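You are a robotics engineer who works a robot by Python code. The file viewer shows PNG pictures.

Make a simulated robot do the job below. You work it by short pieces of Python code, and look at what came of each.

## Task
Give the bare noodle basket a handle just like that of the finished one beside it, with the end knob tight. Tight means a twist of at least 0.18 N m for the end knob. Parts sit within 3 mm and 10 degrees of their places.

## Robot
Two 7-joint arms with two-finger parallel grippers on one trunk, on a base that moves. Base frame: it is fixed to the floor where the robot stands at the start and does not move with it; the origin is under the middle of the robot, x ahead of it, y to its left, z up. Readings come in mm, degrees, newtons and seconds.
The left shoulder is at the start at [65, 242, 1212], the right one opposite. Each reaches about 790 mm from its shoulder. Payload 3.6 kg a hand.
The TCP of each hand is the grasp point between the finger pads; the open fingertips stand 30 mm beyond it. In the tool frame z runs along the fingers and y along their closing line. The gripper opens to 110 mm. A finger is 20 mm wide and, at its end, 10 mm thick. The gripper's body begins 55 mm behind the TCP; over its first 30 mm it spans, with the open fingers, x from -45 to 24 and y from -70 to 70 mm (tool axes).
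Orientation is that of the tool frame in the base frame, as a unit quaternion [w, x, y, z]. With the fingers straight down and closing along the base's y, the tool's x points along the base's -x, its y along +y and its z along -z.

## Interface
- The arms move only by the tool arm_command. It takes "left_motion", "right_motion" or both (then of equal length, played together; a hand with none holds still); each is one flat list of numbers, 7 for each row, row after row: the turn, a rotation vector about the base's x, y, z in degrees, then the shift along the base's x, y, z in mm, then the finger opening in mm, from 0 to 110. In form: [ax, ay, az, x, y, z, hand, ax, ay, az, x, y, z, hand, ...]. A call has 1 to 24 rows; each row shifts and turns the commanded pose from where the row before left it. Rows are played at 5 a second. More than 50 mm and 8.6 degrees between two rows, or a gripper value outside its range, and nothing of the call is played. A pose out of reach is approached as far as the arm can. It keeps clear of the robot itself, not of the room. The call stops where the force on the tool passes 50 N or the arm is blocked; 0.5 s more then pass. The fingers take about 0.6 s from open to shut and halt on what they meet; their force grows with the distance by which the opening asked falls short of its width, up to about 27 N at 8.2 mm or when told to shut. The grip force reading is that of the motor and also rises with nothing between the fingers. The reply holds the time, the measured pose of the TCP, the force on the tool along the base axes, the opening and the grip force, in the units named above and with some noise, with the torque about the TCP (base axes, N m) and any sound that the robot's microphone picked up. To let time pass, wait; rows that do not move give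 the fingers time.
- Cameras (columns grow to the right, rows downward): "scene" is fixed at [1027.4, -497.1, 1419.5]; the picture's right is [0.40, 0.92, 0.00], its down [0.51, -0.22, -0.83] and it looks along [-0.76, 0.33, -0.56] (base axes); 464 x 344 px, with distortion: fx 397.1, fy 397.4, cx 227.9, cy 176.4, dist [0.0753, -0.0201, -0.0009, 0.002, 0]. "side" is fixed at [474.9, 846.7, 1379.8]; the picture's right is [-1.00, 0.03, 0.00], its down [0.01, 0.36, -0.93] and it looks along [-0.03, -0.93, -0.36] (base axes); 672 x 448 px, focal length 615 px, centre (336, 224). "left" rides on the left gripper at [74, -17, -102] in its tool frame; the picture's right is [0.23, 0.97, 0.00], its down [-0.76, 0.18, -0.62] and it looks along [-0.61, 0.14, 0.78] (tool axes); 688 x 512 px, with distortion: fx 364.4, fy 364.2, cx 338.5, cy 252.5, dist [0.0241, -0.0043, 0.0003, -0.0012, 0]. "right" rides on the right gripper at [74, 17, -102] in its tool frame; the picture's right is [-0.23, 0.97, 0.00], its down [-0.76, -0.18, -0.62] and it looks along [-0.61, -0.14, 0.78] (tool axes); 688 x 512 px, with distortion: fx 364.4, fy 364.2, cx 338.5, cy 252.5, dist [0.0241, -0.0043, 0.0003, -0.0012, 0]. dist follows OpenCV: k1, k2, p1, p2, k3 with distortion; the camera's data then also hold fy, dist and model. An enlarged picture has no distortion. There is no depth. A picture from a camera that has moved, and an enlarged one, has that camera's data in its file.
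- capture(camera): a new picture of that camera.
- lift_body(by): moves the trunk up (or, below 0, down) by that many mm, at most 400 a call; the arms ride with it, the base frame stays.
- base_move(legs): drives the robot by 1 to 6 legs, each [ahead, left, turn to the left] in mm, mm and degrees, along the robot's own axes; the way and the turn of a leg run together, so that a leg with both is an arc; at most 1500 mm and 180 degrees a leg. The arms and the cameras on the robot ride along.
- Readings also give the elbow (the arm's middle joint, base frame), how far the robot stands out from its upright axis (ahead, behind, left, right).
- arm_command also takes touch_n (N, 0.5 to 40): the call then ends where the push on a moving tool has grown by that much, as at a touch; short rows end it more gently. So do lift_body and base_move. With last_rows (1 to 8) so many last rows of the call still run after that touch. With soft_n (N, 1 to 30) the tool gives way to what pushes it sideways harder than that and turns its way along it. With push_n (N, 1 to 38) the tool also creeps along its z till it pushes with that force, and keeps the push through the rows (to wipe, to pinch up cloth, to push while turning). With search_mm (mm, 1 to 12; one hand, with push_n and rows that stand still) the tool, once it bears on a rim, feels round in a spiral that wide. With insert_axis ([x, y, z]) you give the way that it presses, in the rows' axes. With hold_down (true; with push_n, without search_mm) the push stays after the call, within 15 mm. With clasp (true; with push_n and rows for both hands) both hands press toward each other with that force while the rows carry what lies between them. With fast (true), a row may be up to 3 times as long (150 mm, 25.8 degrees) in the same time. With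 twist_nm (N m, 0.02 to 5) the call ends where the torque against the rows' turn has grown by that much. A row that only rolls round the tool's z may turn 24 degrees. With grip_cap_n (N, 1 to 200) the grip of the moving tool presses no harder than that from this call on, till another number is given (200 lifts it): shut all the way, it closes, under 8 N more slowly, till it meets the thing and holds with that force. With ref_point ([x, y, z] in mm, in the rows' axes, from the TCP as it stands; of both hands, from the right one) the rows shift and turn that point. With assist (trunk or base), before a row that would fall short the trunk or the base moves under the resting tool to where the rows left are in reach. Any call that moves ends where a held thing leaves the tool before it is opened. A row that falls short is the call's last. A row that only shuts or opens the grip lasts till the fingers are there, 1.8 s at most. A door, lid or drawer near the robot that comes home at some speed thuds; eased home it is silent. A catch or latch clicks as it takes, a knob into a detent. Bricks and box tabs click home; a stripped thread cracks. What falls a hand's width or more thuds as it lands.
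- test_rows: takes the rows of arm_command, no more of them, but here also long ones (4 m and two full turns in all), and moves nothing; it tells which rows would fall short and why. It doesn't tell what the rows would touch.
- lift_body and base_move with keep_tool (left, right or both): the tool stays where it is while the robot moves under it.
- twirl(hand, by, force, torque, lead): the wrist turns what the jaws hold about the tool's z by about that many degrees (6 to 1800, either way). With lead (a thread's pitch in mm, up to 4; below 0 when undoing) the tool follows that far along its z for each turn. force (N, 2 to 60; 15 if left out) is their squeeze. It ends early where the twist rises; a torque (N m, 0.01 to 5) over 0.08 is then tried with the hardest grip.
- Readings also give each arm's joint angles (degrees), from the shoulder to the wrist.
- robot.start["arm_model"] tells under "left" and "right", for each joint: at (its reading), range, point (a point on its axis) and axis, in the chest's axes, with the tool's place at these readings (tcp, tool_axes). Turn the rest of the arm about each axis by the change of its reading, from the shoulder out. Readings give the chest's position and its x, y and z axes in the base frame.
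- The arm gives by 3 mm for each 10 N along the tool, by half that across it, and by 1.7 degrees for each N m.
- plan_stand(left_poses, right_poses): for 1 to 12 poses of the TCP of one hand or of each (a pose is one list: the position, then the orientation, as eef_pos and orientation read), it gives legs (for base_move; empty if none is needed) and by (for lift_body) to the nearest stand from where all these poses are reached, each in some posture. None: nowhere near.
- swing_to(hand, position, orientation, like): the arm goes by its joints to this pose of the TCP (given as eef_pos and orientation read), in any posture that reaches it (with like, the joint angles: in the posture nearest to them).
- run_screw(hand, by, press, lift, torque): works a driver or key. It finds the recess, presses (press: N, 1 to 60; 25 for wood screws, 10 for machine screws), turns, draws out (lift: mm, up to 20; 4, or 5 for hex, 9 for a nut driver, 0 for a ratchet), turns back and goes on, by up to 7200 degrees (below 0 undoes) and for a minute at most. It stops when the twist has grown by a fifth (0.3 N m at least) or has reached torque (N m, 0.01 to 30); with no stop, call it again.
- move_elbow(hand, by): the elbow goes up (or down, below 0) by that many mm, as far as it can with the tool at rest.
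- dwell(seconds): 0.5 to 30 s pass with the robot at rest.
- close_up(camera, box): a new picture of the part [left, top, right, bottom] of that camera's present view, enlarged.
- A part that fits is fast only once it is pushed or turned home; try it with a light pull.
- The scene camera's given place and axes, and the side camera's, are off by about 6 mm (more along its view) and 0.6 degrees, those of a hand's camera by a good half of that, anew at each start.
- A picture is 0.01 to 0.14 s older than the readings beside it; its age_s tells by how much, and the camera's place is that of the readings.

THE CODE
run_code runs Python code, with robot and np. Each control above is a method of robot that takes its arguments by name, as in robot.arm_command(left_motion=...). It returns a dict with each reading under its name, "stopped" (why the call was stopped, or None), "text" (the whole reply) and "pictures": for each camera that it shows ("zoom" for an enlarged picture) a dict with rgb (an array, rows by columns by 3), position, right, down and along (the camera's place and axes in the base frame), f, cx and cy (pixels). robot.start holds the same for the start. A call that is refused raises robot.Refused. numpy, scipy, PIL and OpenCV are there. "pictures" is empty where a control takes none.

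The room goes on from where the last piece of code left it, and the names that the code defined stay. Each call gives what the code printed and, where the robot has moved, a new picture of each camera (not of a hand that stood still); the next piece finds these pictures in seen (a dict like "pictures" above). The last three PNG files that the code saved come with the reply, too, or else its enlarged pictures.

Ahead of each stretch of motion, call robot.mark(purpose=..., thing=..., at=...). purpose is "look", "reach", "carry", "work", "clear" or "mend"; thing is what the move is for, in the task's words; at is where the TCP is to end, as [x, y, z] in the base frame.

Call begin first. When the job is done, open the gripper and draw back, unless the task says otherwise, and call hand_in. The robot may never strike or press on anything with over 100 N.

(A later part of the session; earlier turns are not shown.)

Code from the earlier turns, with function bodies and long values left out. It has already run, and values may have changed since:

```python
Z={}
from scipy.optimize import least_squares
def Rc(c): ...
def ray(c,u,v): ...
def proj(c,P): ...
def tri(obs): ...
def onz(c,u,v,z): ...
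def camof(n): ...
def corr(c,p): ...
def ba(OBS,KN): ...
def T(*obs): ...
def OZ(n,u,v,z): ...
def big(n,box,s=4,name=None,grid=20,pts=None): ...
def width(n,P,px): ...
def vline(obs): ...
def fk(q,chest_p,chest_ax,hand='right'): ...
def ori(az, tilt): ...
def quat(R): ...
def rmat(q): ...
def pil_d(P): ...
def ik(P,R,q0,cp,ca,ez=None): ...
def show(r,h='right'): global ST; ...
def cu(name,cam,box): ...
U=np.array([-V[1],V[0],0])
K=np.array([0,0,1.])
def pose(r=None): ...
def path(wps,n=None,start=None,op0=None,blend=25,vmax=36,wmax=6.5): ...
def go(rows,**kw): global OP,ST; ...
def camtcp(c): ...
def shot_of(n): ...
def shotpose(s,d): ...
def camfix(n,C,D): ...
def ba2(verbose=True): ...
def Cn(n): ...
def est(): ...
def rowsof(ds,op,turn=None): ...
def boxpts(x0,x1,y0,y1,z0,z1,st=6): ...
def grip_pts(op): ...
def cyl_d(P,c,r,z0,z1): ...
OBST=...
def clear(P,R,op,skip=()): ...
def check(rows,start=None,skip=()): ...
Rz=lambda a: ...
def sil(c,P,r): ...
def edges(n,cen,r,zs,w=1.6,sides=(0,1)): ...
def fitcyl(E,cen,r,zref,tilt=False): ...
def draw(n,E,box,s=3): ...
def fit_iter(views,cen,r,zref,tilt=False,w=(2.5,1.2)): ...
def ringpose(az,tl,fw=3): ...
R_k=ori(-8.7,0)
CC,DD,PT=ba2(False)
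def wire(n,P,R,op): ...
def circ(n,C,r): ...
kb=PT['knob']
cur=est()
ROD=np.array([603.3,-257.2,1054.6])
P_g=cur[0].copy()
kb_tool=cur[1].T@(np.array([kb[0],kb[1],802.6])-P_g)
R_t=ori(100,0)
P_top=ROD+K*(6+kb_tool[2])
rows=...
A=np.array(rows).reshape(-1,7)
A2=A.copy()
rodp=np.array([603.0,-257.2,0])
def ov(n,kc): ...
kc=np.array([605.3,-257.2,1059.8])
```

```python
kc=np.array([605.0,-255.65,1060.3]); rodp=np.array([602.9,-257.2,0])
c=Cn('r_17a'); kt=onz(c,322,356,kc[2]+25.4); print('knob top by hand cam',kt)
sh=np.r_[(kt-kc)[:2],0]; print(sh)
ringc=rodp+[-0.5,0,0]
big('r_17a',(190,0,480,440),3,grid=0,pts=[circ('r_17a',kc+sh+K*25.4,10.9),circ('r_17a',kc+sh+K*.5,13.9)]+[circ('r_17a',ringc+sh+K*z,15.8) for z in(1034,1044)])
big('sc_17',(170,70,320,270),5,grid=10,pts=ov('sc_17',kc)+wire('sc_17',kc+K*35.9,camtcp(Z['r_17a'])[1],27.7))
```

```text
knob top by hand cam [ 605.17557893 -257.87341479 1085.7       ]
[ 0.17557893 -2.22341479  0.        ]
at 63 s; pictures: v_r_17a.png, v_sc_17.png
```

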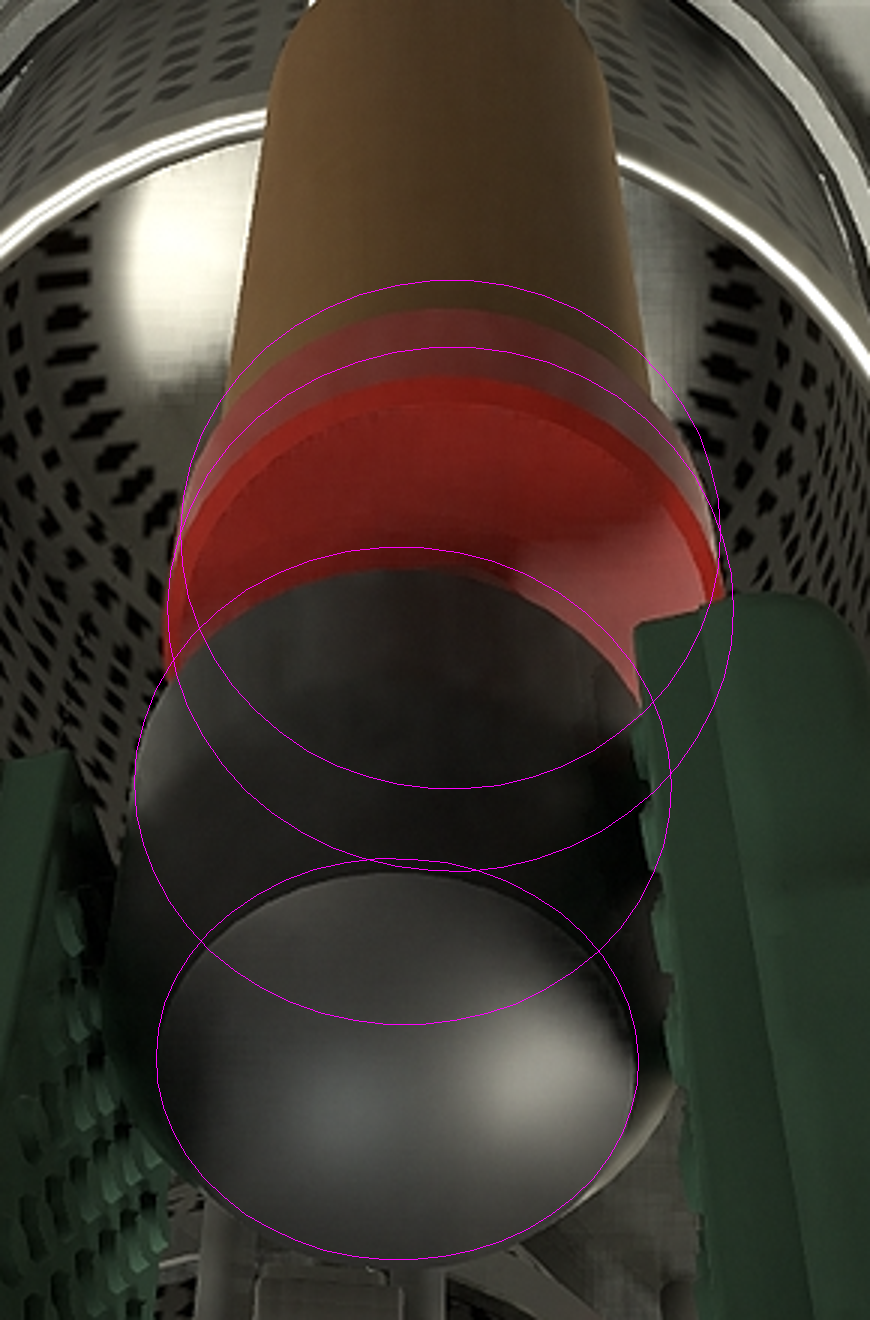

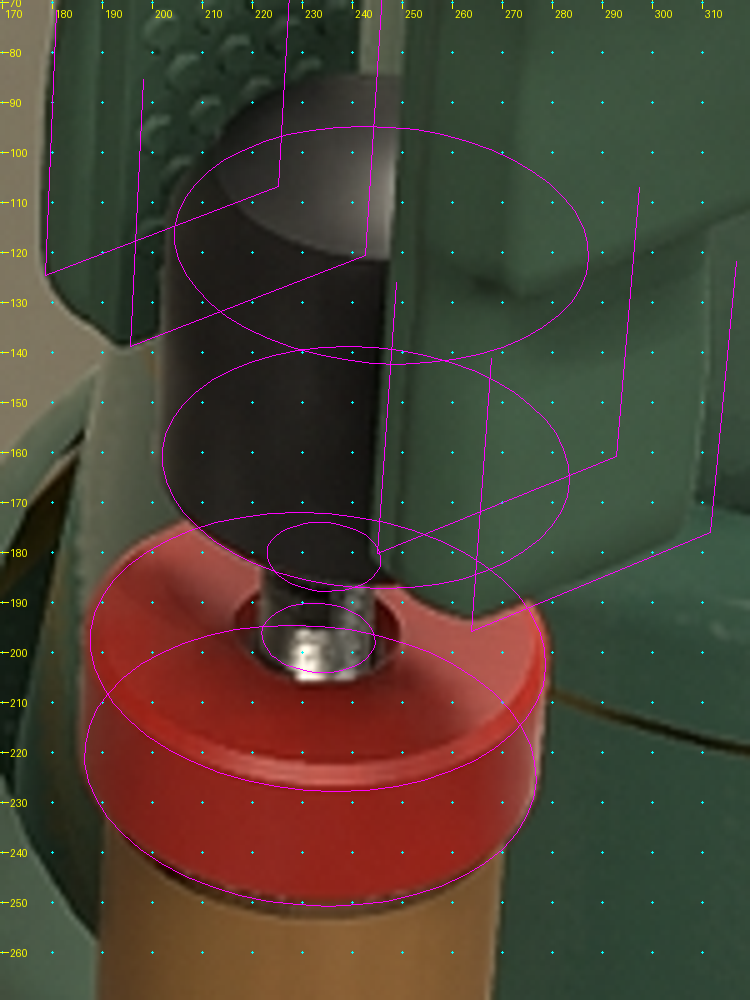

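```python
c=np.array([-2.1,-1.2,0])
ds=[c*.6-K*1,c*.4-K*1.5,-K*1.5,-K*1.5,-K*1.5,-K*1.5,-K*1.5,-K*1.5,-K*1.5,-K*1.5,-K*1.5]
robot.mark(purpose='carry',thing='end knob, onto the thread',at=[603,-258,1087])
r=go(rowsof(ds,10),touch_n=4)
cu('r_18a','right',[220,90,460,280]);cu('sc_18','scene',[228,160,305,237]);cu('sd_18','side',[195,135,307,210])
print(camtcp(Z['r_18a'])[0]); print(r['text'])
```

```text
t 65.3 stopped: stopped in row 10 (right hand): the force on the tool changed by as much as was asked; the commanded pose now lies on the row's line, as far along as the tool got
   eef_pos [601.9, -258.7, 1085.2]
   orientation [0.0, 0.764, -0.645, 0.001]
   contact_force [-0.4, -0.5, -0.1]
   moment [-0.1, 0.05, -0.01]
   opening 26.7
   grasp_force 27.0
   joint angles [84.6, 54.0, -59.6, 78.8, 131.7, -139.0, -25.4]
   elbow [335.9, -329.3, 1189.9]
[ 601.6171014  -256.85097181 1084.80737145]
time_s: 65.3
left_eef_pos: [414.3, 96.6, 1205.2]
left_orientation: [-0.001, -0.001, 1.0, 0.0]
left_contact_force: [0.4, 0.7, 1.4]
left_moment: [0.03, 0.0, 0.0]
left_opening: 110.0
left_grasp_force: 0.0
left_joint angles: [133.1, 4.0, -94.5, 96.2, 158.1, -102.8, 121.2]
left_elbow: [383.9, 382.7, 1403.3]
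right_eef_pos: [601.9, -258.7, 1085.2]
right_orientation: [0.0, 0.764, -0.645, 0.001]
right_contact_force: [-0.4, -0.5, -0.1]
right_moment: [-0.1, 0.05, -0.01]
right_opening: 26.7
right_grasp_force: 27.0
right_joint angles: [84.6, 54.0, -59.6, 78.8, 131.7, -139.0, -25.4]
right_elbow: [335.9, -329.3, 1189.9]
right joints allow a turn about the tool's z of: [220.0, -160.0]
trunk travel left (down, up): [-335.0, 428.0]
robot x, y, heading: [67.1, 149.8, 0.1]
stands out: [591.0, 313.0, 304.0, 552.0]
chest position: [112.4, 149.3, 1221.3]
chest axes: [[0.9929, 0.0016, -0.1186], [-0.0015, 1.0, 0.0003], [0.1186, -0.0001, 0.9929]]
stopped in row 10 (right hand): the force on the tool changed by as much as was asked; the commanded pose now lies on the row's line, as far along as the tool got
at 65 s; pictures: scene, right, side, 149_zoom.png, 150_zoom.png, 151_zoom.png
```

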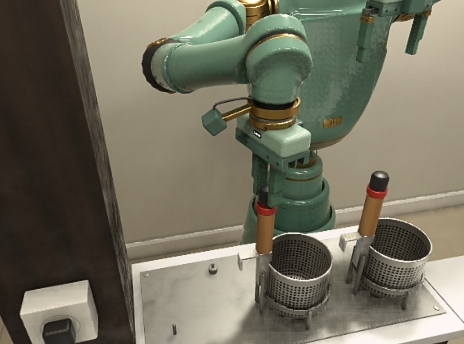

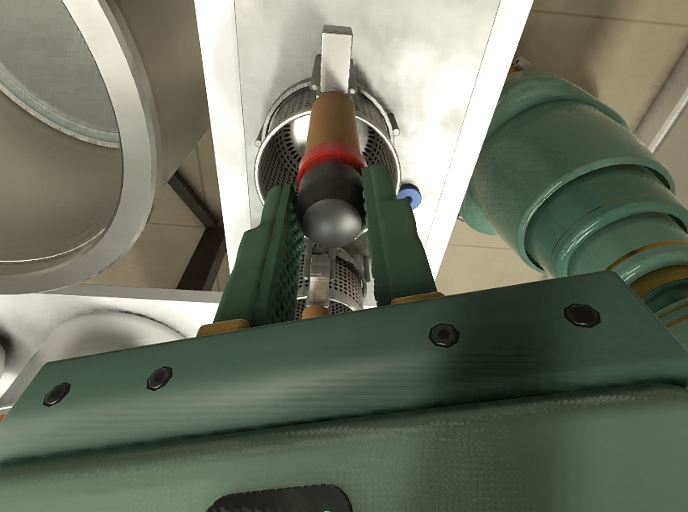

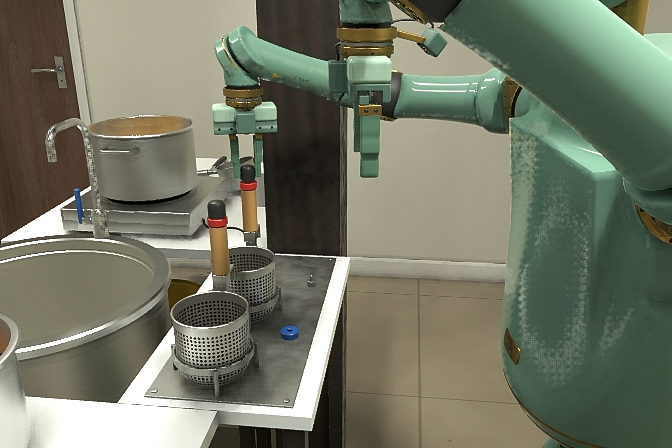

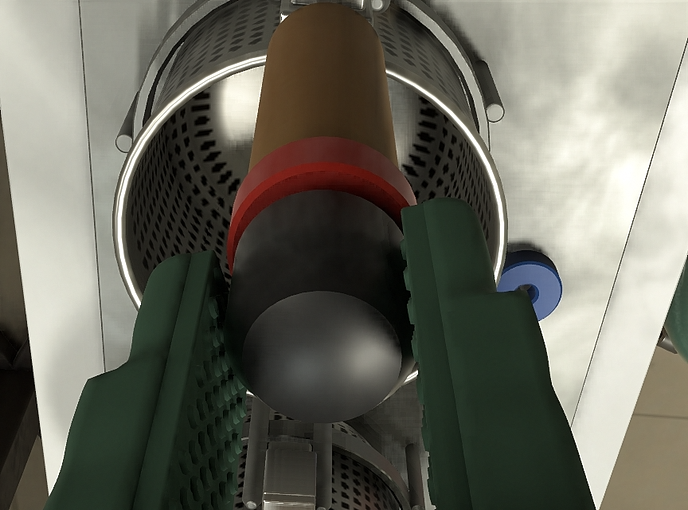

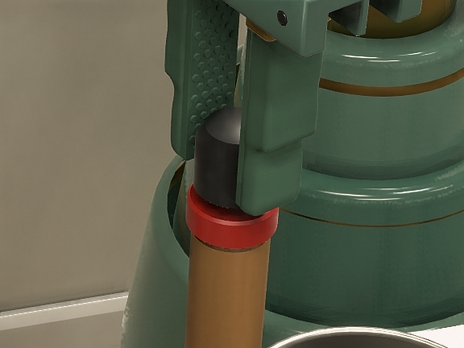

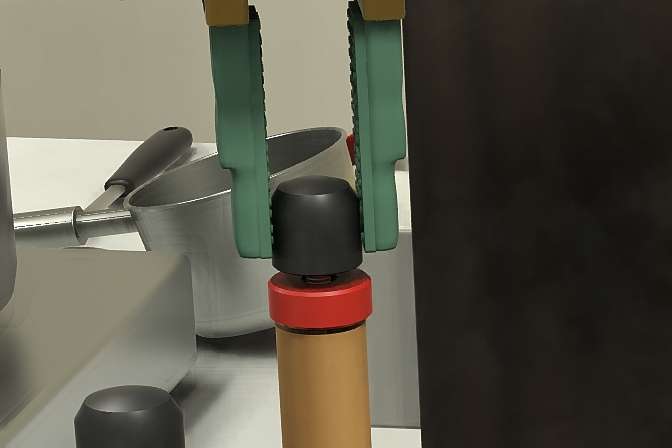

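```python
tr=[-10,-18]+[-21]*7+[-15,-10]
rows=rowsof([np.zeros(3)]*len(tr),10,turn=[[0,0,a] for a in tr]); print(sum(tr))
t=robot.test_rows(right_motion=rows)['text']; print(t)
if 'every row is in reach' in t:
    robot.mark(purpose='work',thing='end knob',at=[602,-258,1084])
    r=go(rows,push_n=5,twist_nm=0.15); print(r['text'].splitlines()[-3:])
    cu('r_19a','right',[220,90,460,280]);cu('sc_19','scene',[228,160,305,237]);cu('sd_19','side',[195,135,307,210])
    print(camtcp(Z['r_19a'])[0])
```

```text
-200
every row is in reach
t 68.0 stopped: None
   eef_pos [602.0, -257.3, 1085.0]
   orientation [0.001, 0.768, 0.641, 0.0]
   contact_force [0.5, -0.7, 6.6]
   moment [-0.03, 0.08, 0.03]
   opening 26.7
   grasp_force 26.7
   joint angles [109.1, 56.8, -98.5, 78.9, 133.7, -113.9, 159.8]
   elbow [324.4, -339.6, 1258.6]
['stands out: [591.0, 313.0, 304.0, 552.0]', 'chest position: [112.2, 149.4, 1221.4]', 'chest axes: [[0.993, 0.0016, -0.1184], [-0.0015, 1.0, 0.0001], [0.1184, 0.0, 0.993]]']
[ 601.51386054 -256.99553728 1084.05496648]
at 68 s; pictures: scene, right, side, 155_zoom.png, 156_zoom.png, 157_zoom.png
```

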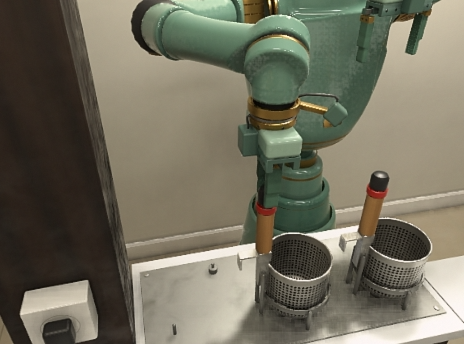

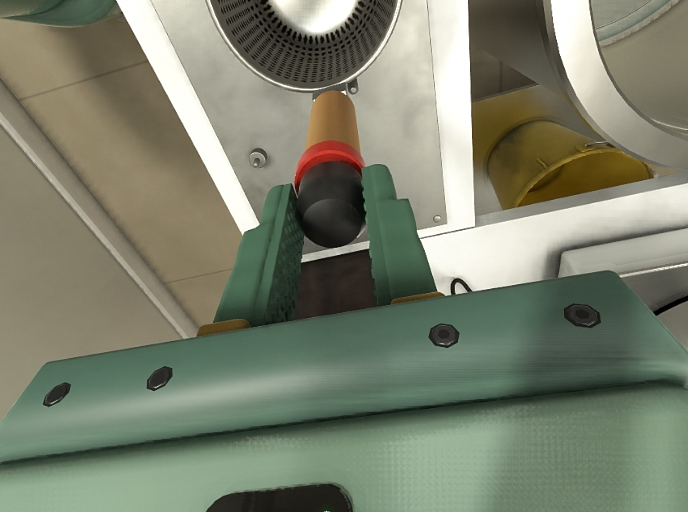

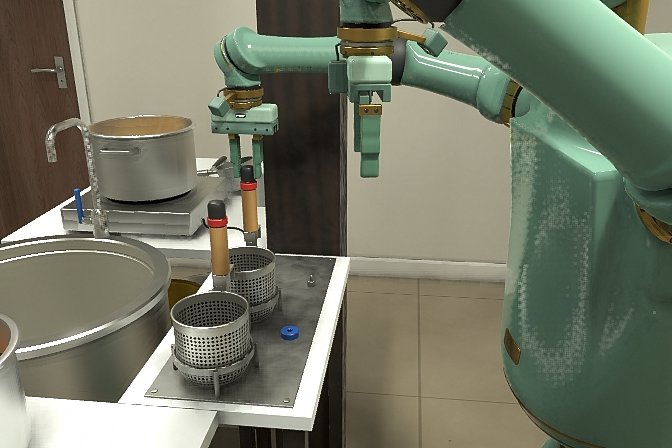

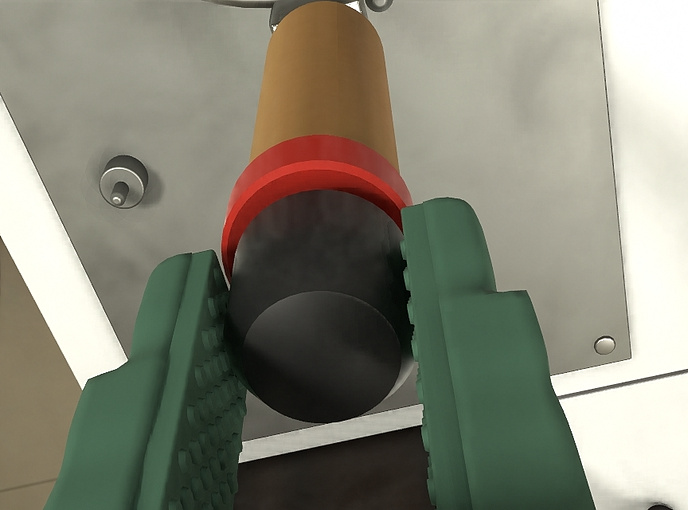

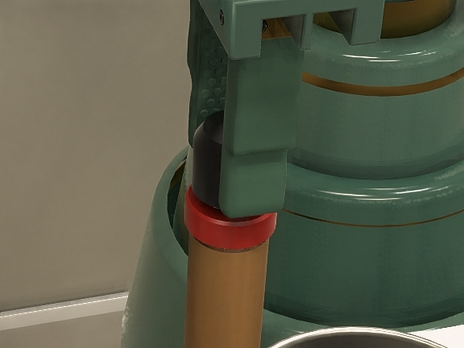

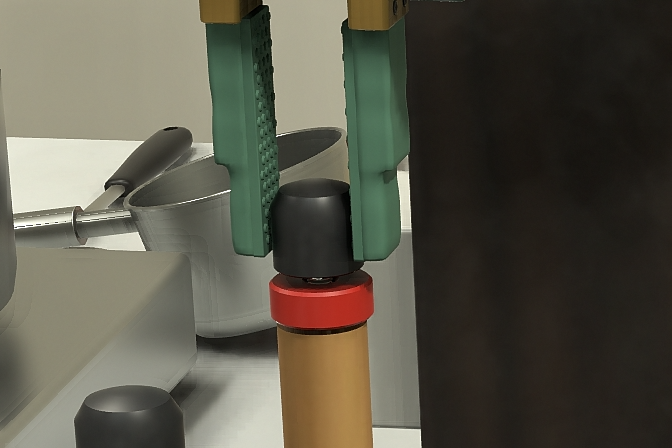

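```python
robot.mark(purpose='work',thing='end knob',at=[602,-257,1081])
r=robot.twirl(hand='right',by=1500,force=15,torque=0.26,lead=1.25); ST=r; print(r['text'])
cu('r_20a','right',[220,90,460,280]);cu('sc_20','scene',[228,160,305,237]);cu('sd_20','side',[195,150,307,225])
print(camtcp(Z['r_20a'])[0])
```

```text
time_s: 131.6
left_eef_pos: [414.4, 96.6, 1205.1]
left_orientation: [-0.001, -0.001, 1.0, 0.0]
left_contact_force: [0.0, 0.3, 0.4]
left_mean force: [0.1, 0.2, 0.14]
left_moment: [0.02, -0.01, -0.02]
left_opening: 110.0
left_grasp_force: 0.1
left_joint angles: [133.1, 4.0, -94.5, 96.2, 158.1, -102.8, 121.2]
left_elbow: [383.9, 382.7, 1403.3]
right_eef_pos: [604.2, -257.1, 1081.2]
right_orientation: [-0.005, 0.772, 0.636, 0.004]
right_contact_force: [0.5, -0.8, -0.5]
right_mean force: [0.1, 0.08, -0.22]
right_moment: [-0.01, -0.01, -0.01]
right_opening: 42.1
right_grasp_force: 0.1
right_joint angles: [110.5, 56.6, -101.2, 78.5, 134.4, -111.7, 158.7]
right_elbow: [325.0, -337.1, 1260.0]
trunk travel left (down, up): [-335.0, 429.0]
robot x, y, heading: [67.1, 149.8, 0.1]
stands out: [593.0, 313.0, 304.0, 553.0]
chest position: [112.5, 149.4, 1221.3]
chest axes: [[0.9929, 0.0016, -0.1187], [-0.0015, 1.0, 0.0002], [0.1187, 0.0, 0.9929]]
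fingers rolled: 1080.0
strokes: 7
[ 602.76650978 -256.27849034 1081.74973995]
at 132 s; pictures: scene, right, side, 160_zoom.png, 161_zoom.png, 162_zoom.png
```

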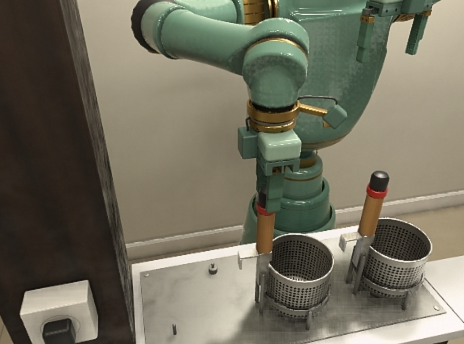

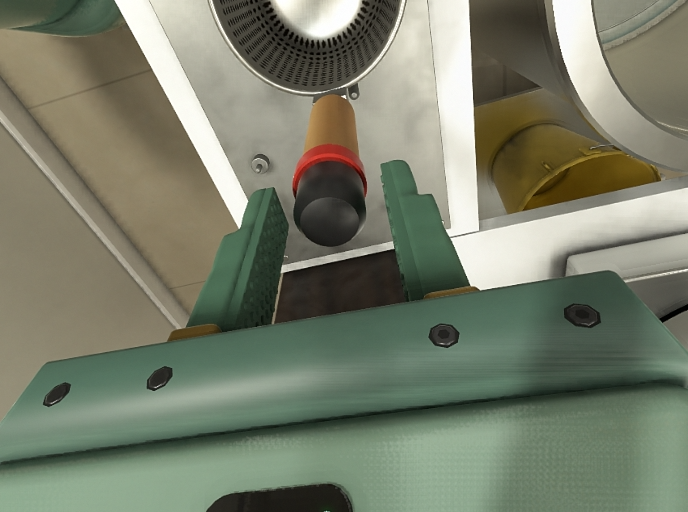

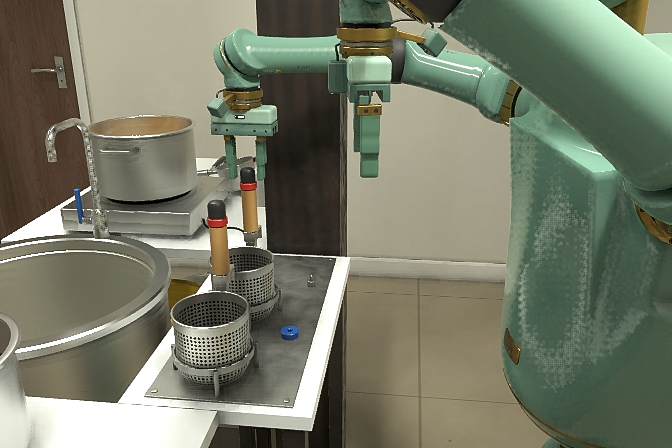

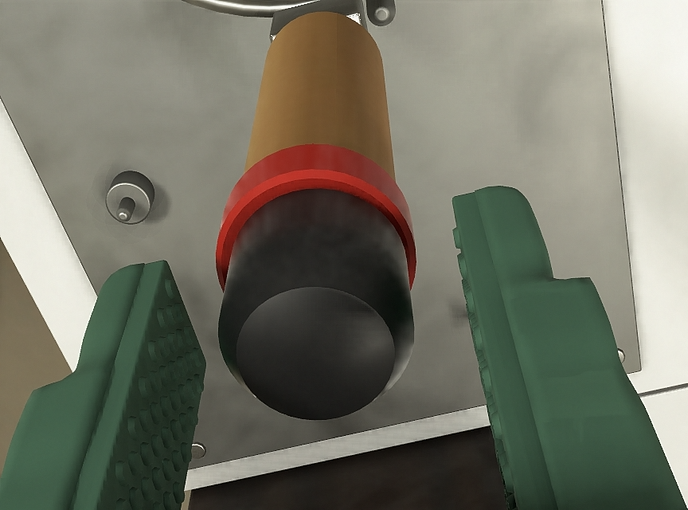

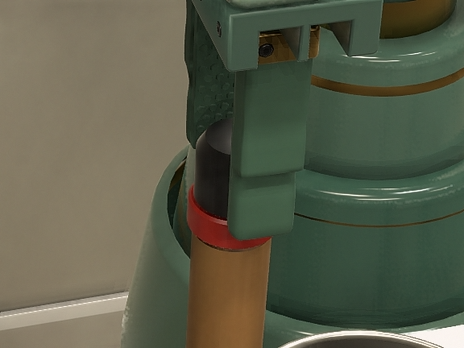

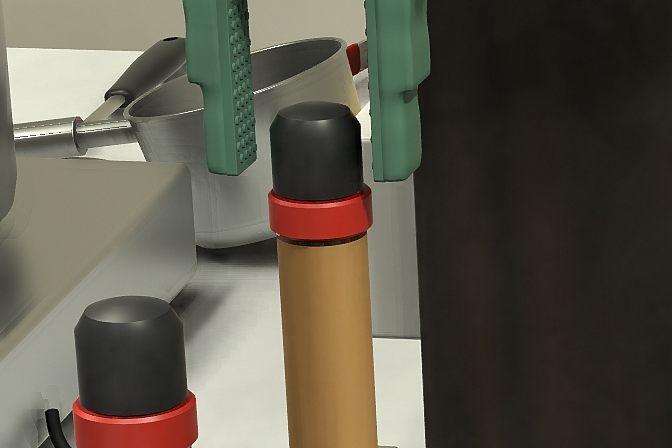

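```python
print({k:v for k,v in r.items() if not k.startswith('left') and k not in('text','pictures')})
cu('sd_20b','side',[225,160,275,195])
```

```text
{'stopped': None, 'time_s': 131.6, 'right_eef_pos': [604.2, -257.1, 1081.2], 'right_orientation': [-0.005, 0.772, 0.636, 0.004], 'right_contact_force': [0.5, -0.8, -0.5], 'right_mean force': [0.1, 0.08, -0.22], 'right_moment': [-0.01, -0.01, -0.01], 'right_opening': 42.1, 'right_grasp_force': 0.1, 'right_joint angles': [110.5, 56.6, -101.2, 78.5, 134.4, -111.7, 158.7], 'right_elbow': [325.0, -337.1, 1260.0], 'trunk travel left (down, up)': [-335.0, 429.0], 'robot x, y, heading': [67.1, 149.8, 0.1], 'stands out': [593.0, 313.0, 304.0, 553.0], 'chest position': [112.5, 149.4, 1221.3], 'chest axes': [[0.9929, 0.0016, -0.1187], [-0.0015, 1.0, 0.0002], [0.1187, 0.0, 0.9929]], 'fingers rolled': 1080.0, 'strokes': 7}
at 132 s; pictures: 164_zoom.png
```

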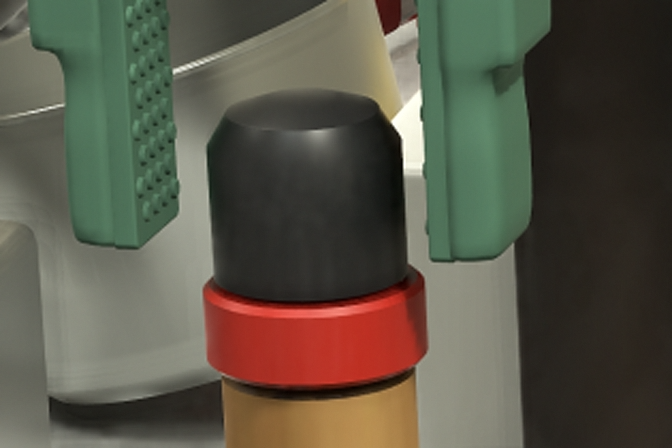

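```python
robot.mark(purpose='work',thing='end knob',at=[603,-257,1081])
r=robot.twirl(hand='right',by=360,force=15,torque=0.26,lead=1.25); ST=r
print({k:v for k,v in r.items() if not k.startswith('left') and k not in('text','pictures')}); print(r['text'].splitlines()[-4:])
cu('r_21a','right',[220,90,460,280]);cu('sd_21','side',[195,150,307,225])
```

```text
{'stopped': 'the twist at the wrist rose to the torque asked for', 'time_s': 167.5, 'right_eef_pos': [602.2, -257.6, 1081.4], 'right_orientation': [0.007, -0.423, 0.906, 0.003], 'right_contact_force': [0.2, 0.3, 0.7], 'right_mean force': [-0.1, -0.29, 0.26], 'right_moment': [-0.01, -0.01, 0.03], 'right_opening': 41.8, 'right_grasp_force': 0.1, 'right_joint angles': [92.4, 56.7, -73.1, 79.4, 130.7, -127.2, 17.1], 'right_elbow': [328.9, -337.9, 1217.0], 'trunk travel left (down, up)': [-335.0, 428.0], 'robot x, y, heading': [67.1, 149.8, 0.1], 'stands out': [590.0, 313.0, 304.0, 555.0], 'chest position': [112.5, 149.4, 1221.3], 'chest axes': [[0.9929, 0.0016, -0.1187], [-0.0016, 1.0, 0.0002], [0.1187, 0.0, 0.9929]], 'fingers rolled': 184.0, 'strokes': 5}
['chest axes: [[0.9929, 0.0016, -0.1187], [-0.0016, 1.0, 0.0002], [0.1187, 0.0, 0.9929]]', 'fingers rolled: 184.0', 'strokes: 5', 'stopped: the twist at the wrist rose to the torque asked for']
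at 168 s; pictures: scene, right, side, 166_zoom.png, 167_zoom.png
```

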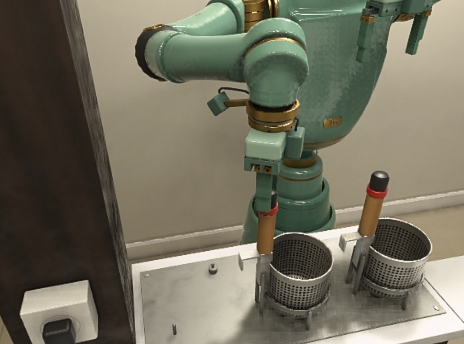

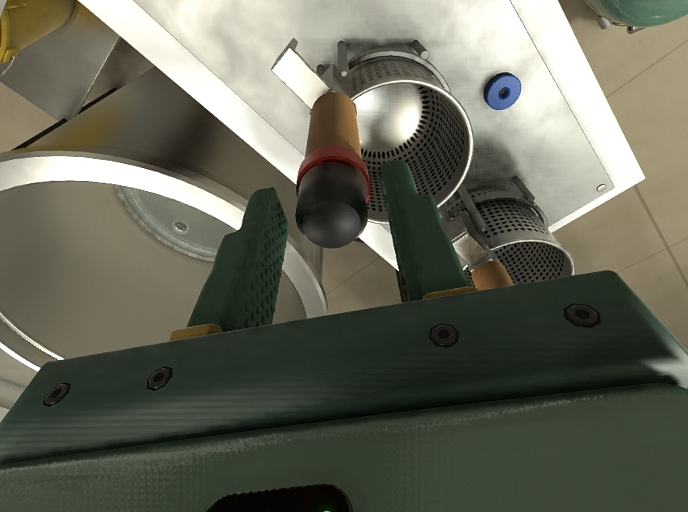

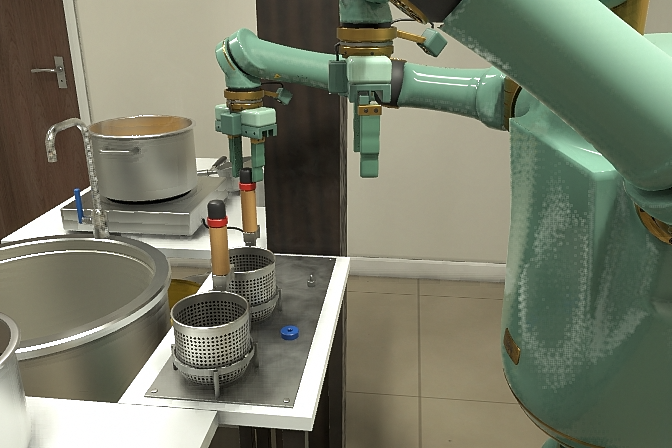

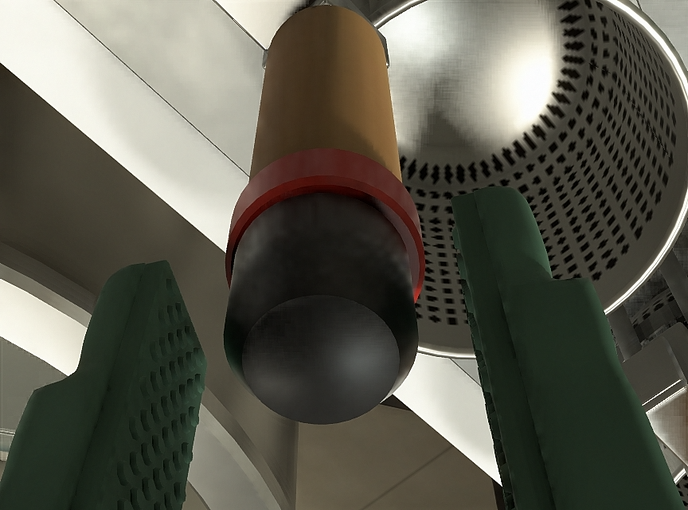

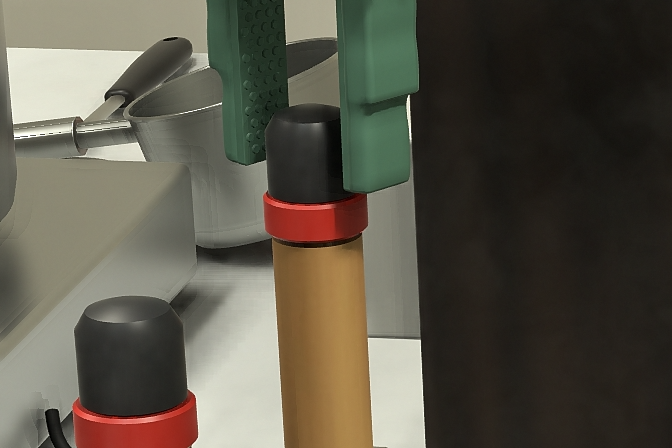

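```python
cu('r_21b','right',[255,25,395,130]);cu('sc_21','scene',[222,222,345,325]);cu('sd_21b','side',[200,205,312,290])
```

```text
at 168 s; pictures: 169_zoom.png, 170_zoom.png, 171_zoom.png
```

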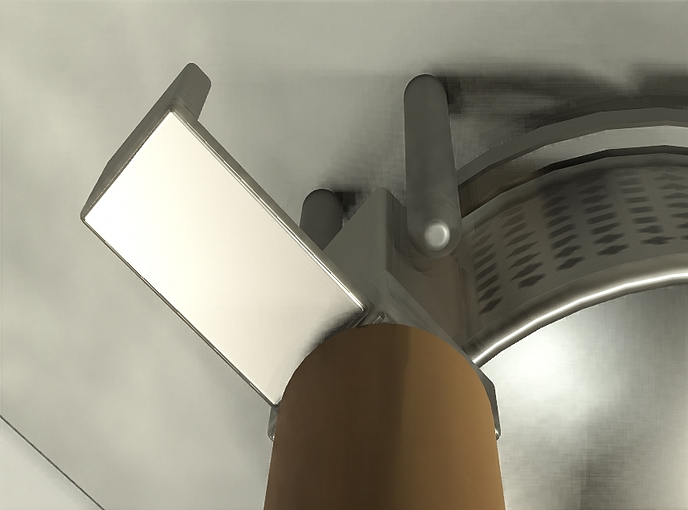

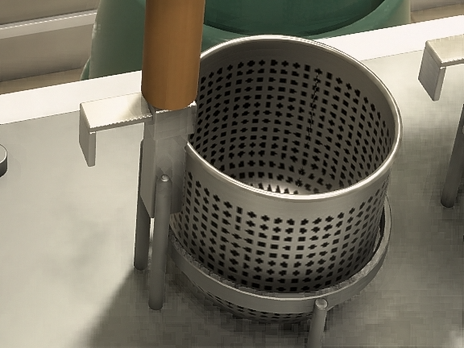

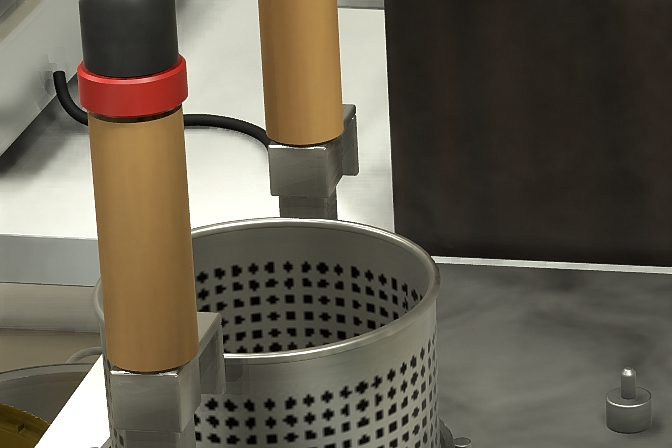

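```python
az=lambda a,b: np.degrees(np.arctan2(*(b-a)[[1,0]]))
za=943
print('hook',az(OZ('r_21b',364,310,za),OZ('r_21b',174,110,za)),az(OZ('r_21b',275,405,za),OZ('r_21b',84,219,za)))
print('hook scene',az(OZ('sc_21',150,117,za),OZ('sc_21',91,128,za)),'model',az(OZ('sc_finhook',228,94,za),OZ('sc_finhook',161,107,za)))
rim=np.array([OZ('sc_21',u,v,919) for u,v in[(280,36),(400,120),(290,196),(189,145),(215,48),(365,62),(385,165),(230,184)]])
s=least_squares(lambda x:np.hypot(rim[:,0]-x[0],rim[:,1]-x[1])-x[2],[612,-192,57]); print('basket',s.x,az(np.r_[s.x[:2],0],np.array([603.5,-257.3,0])))
cur=est(); P_end=cur[0]+np.array([-110,-15,85])
rows=path([(cur[0]+K*55,cur[1],50),(P_end,ori(15,0),70)],start=cur,op0=42,blend=22,vmax=28)
OBST['newknob']=(ROD,14,1045,1071); OBST.pop('knob'); check(rows,cur); t=robot.test_rows(right_motion=rows)['text']; print(t)
if 'every row is in reach' in t:
    robot.mark(purpose='clear',thing='end knob',at=[round(float(x)) for x in P_end])
    r=go(rows)
    cu('sc_22','scene',[225,160,445,325]);cu('sd_22','side',[180,155,300,305]);cu('sc_22b','scene',[228,170,305,275])
```

```text
hook -98.5666820945169 -98.00192409033241
hook scene -98.37140275982458 model -97.74898305613476
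basket [ 612.62753483 -190.4275474    58.54221089] -97.77236952677298
{'newknob': (6.5, 0), 'ring': (9.9, 0), 'rod': (17.1, 0), 'wood': (21.6, 0)}
every row is in reach
t 170.5 stopped: None
   eef_pos [491.9, -272.0, 1169.1]
   orientation [0.0, -0.131, 0.991, 0.001]
   contact_force [0.4, 0.4, -0.2]
   moment [0.02, 0.0, 0.02]
   opening 69.5
   grasp_force 0.0
   joint angles [117.9, 73.2, -89.7, 101.5, 154.2, -139.7, 69.0]
   elbow [244.8, -384.2, 1260.9]
at 171 s; pictures: scene, right, side, 175_zoom.png, 176_zoom.png, 177_zoom.png
```

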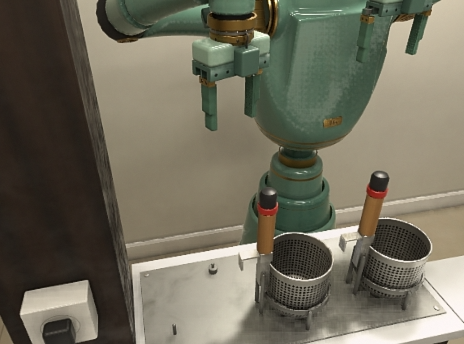

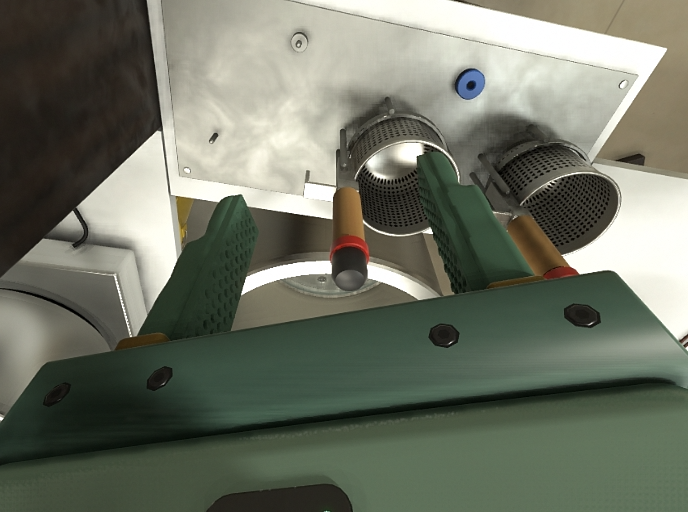

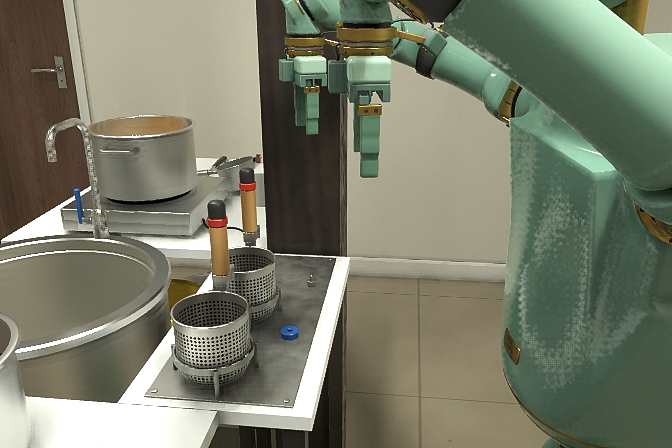

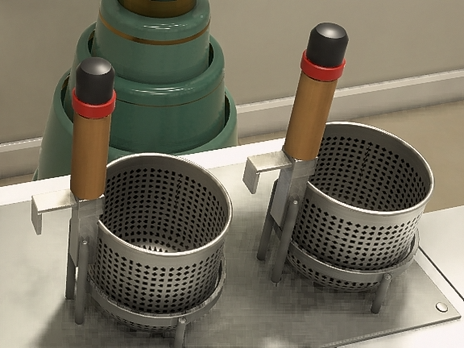

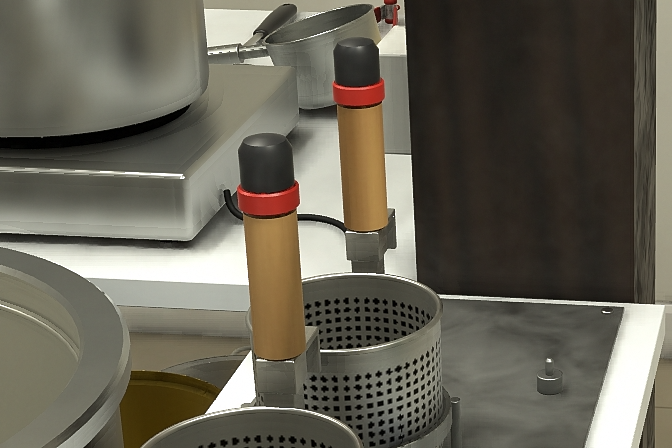

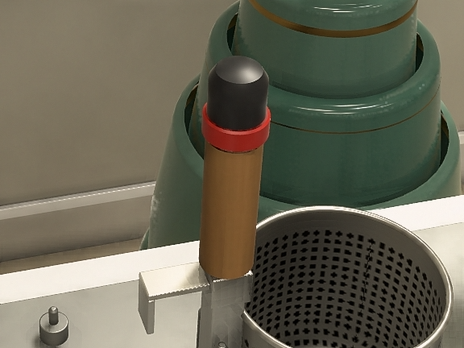

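```python
print('new knob top',T(('sc_22',95.5,66),('sd_22',355,44)),'model',T(('sc_22',330,31),('sd_22',264,140.5)))
print('blue',onz(corr(seen['side'],CC['side']),289.5,329.5,PT['blue'][2]).round(1),PT['blue'].round(1))
```

```text
new knob top (array([ 603.6, -255.6, 1068.6]), [0.5, 0.5]) model (array([ 631.9,  -69.6, 1069.2]), [0.1, 0.1])
blue [ 527.1 -113.   814.3] [ 526.7 -110.5  814.3]
at 171 s; pictures: none, as the robot has not moved
```

Request:
hand_in()

```text
Handed in.
```

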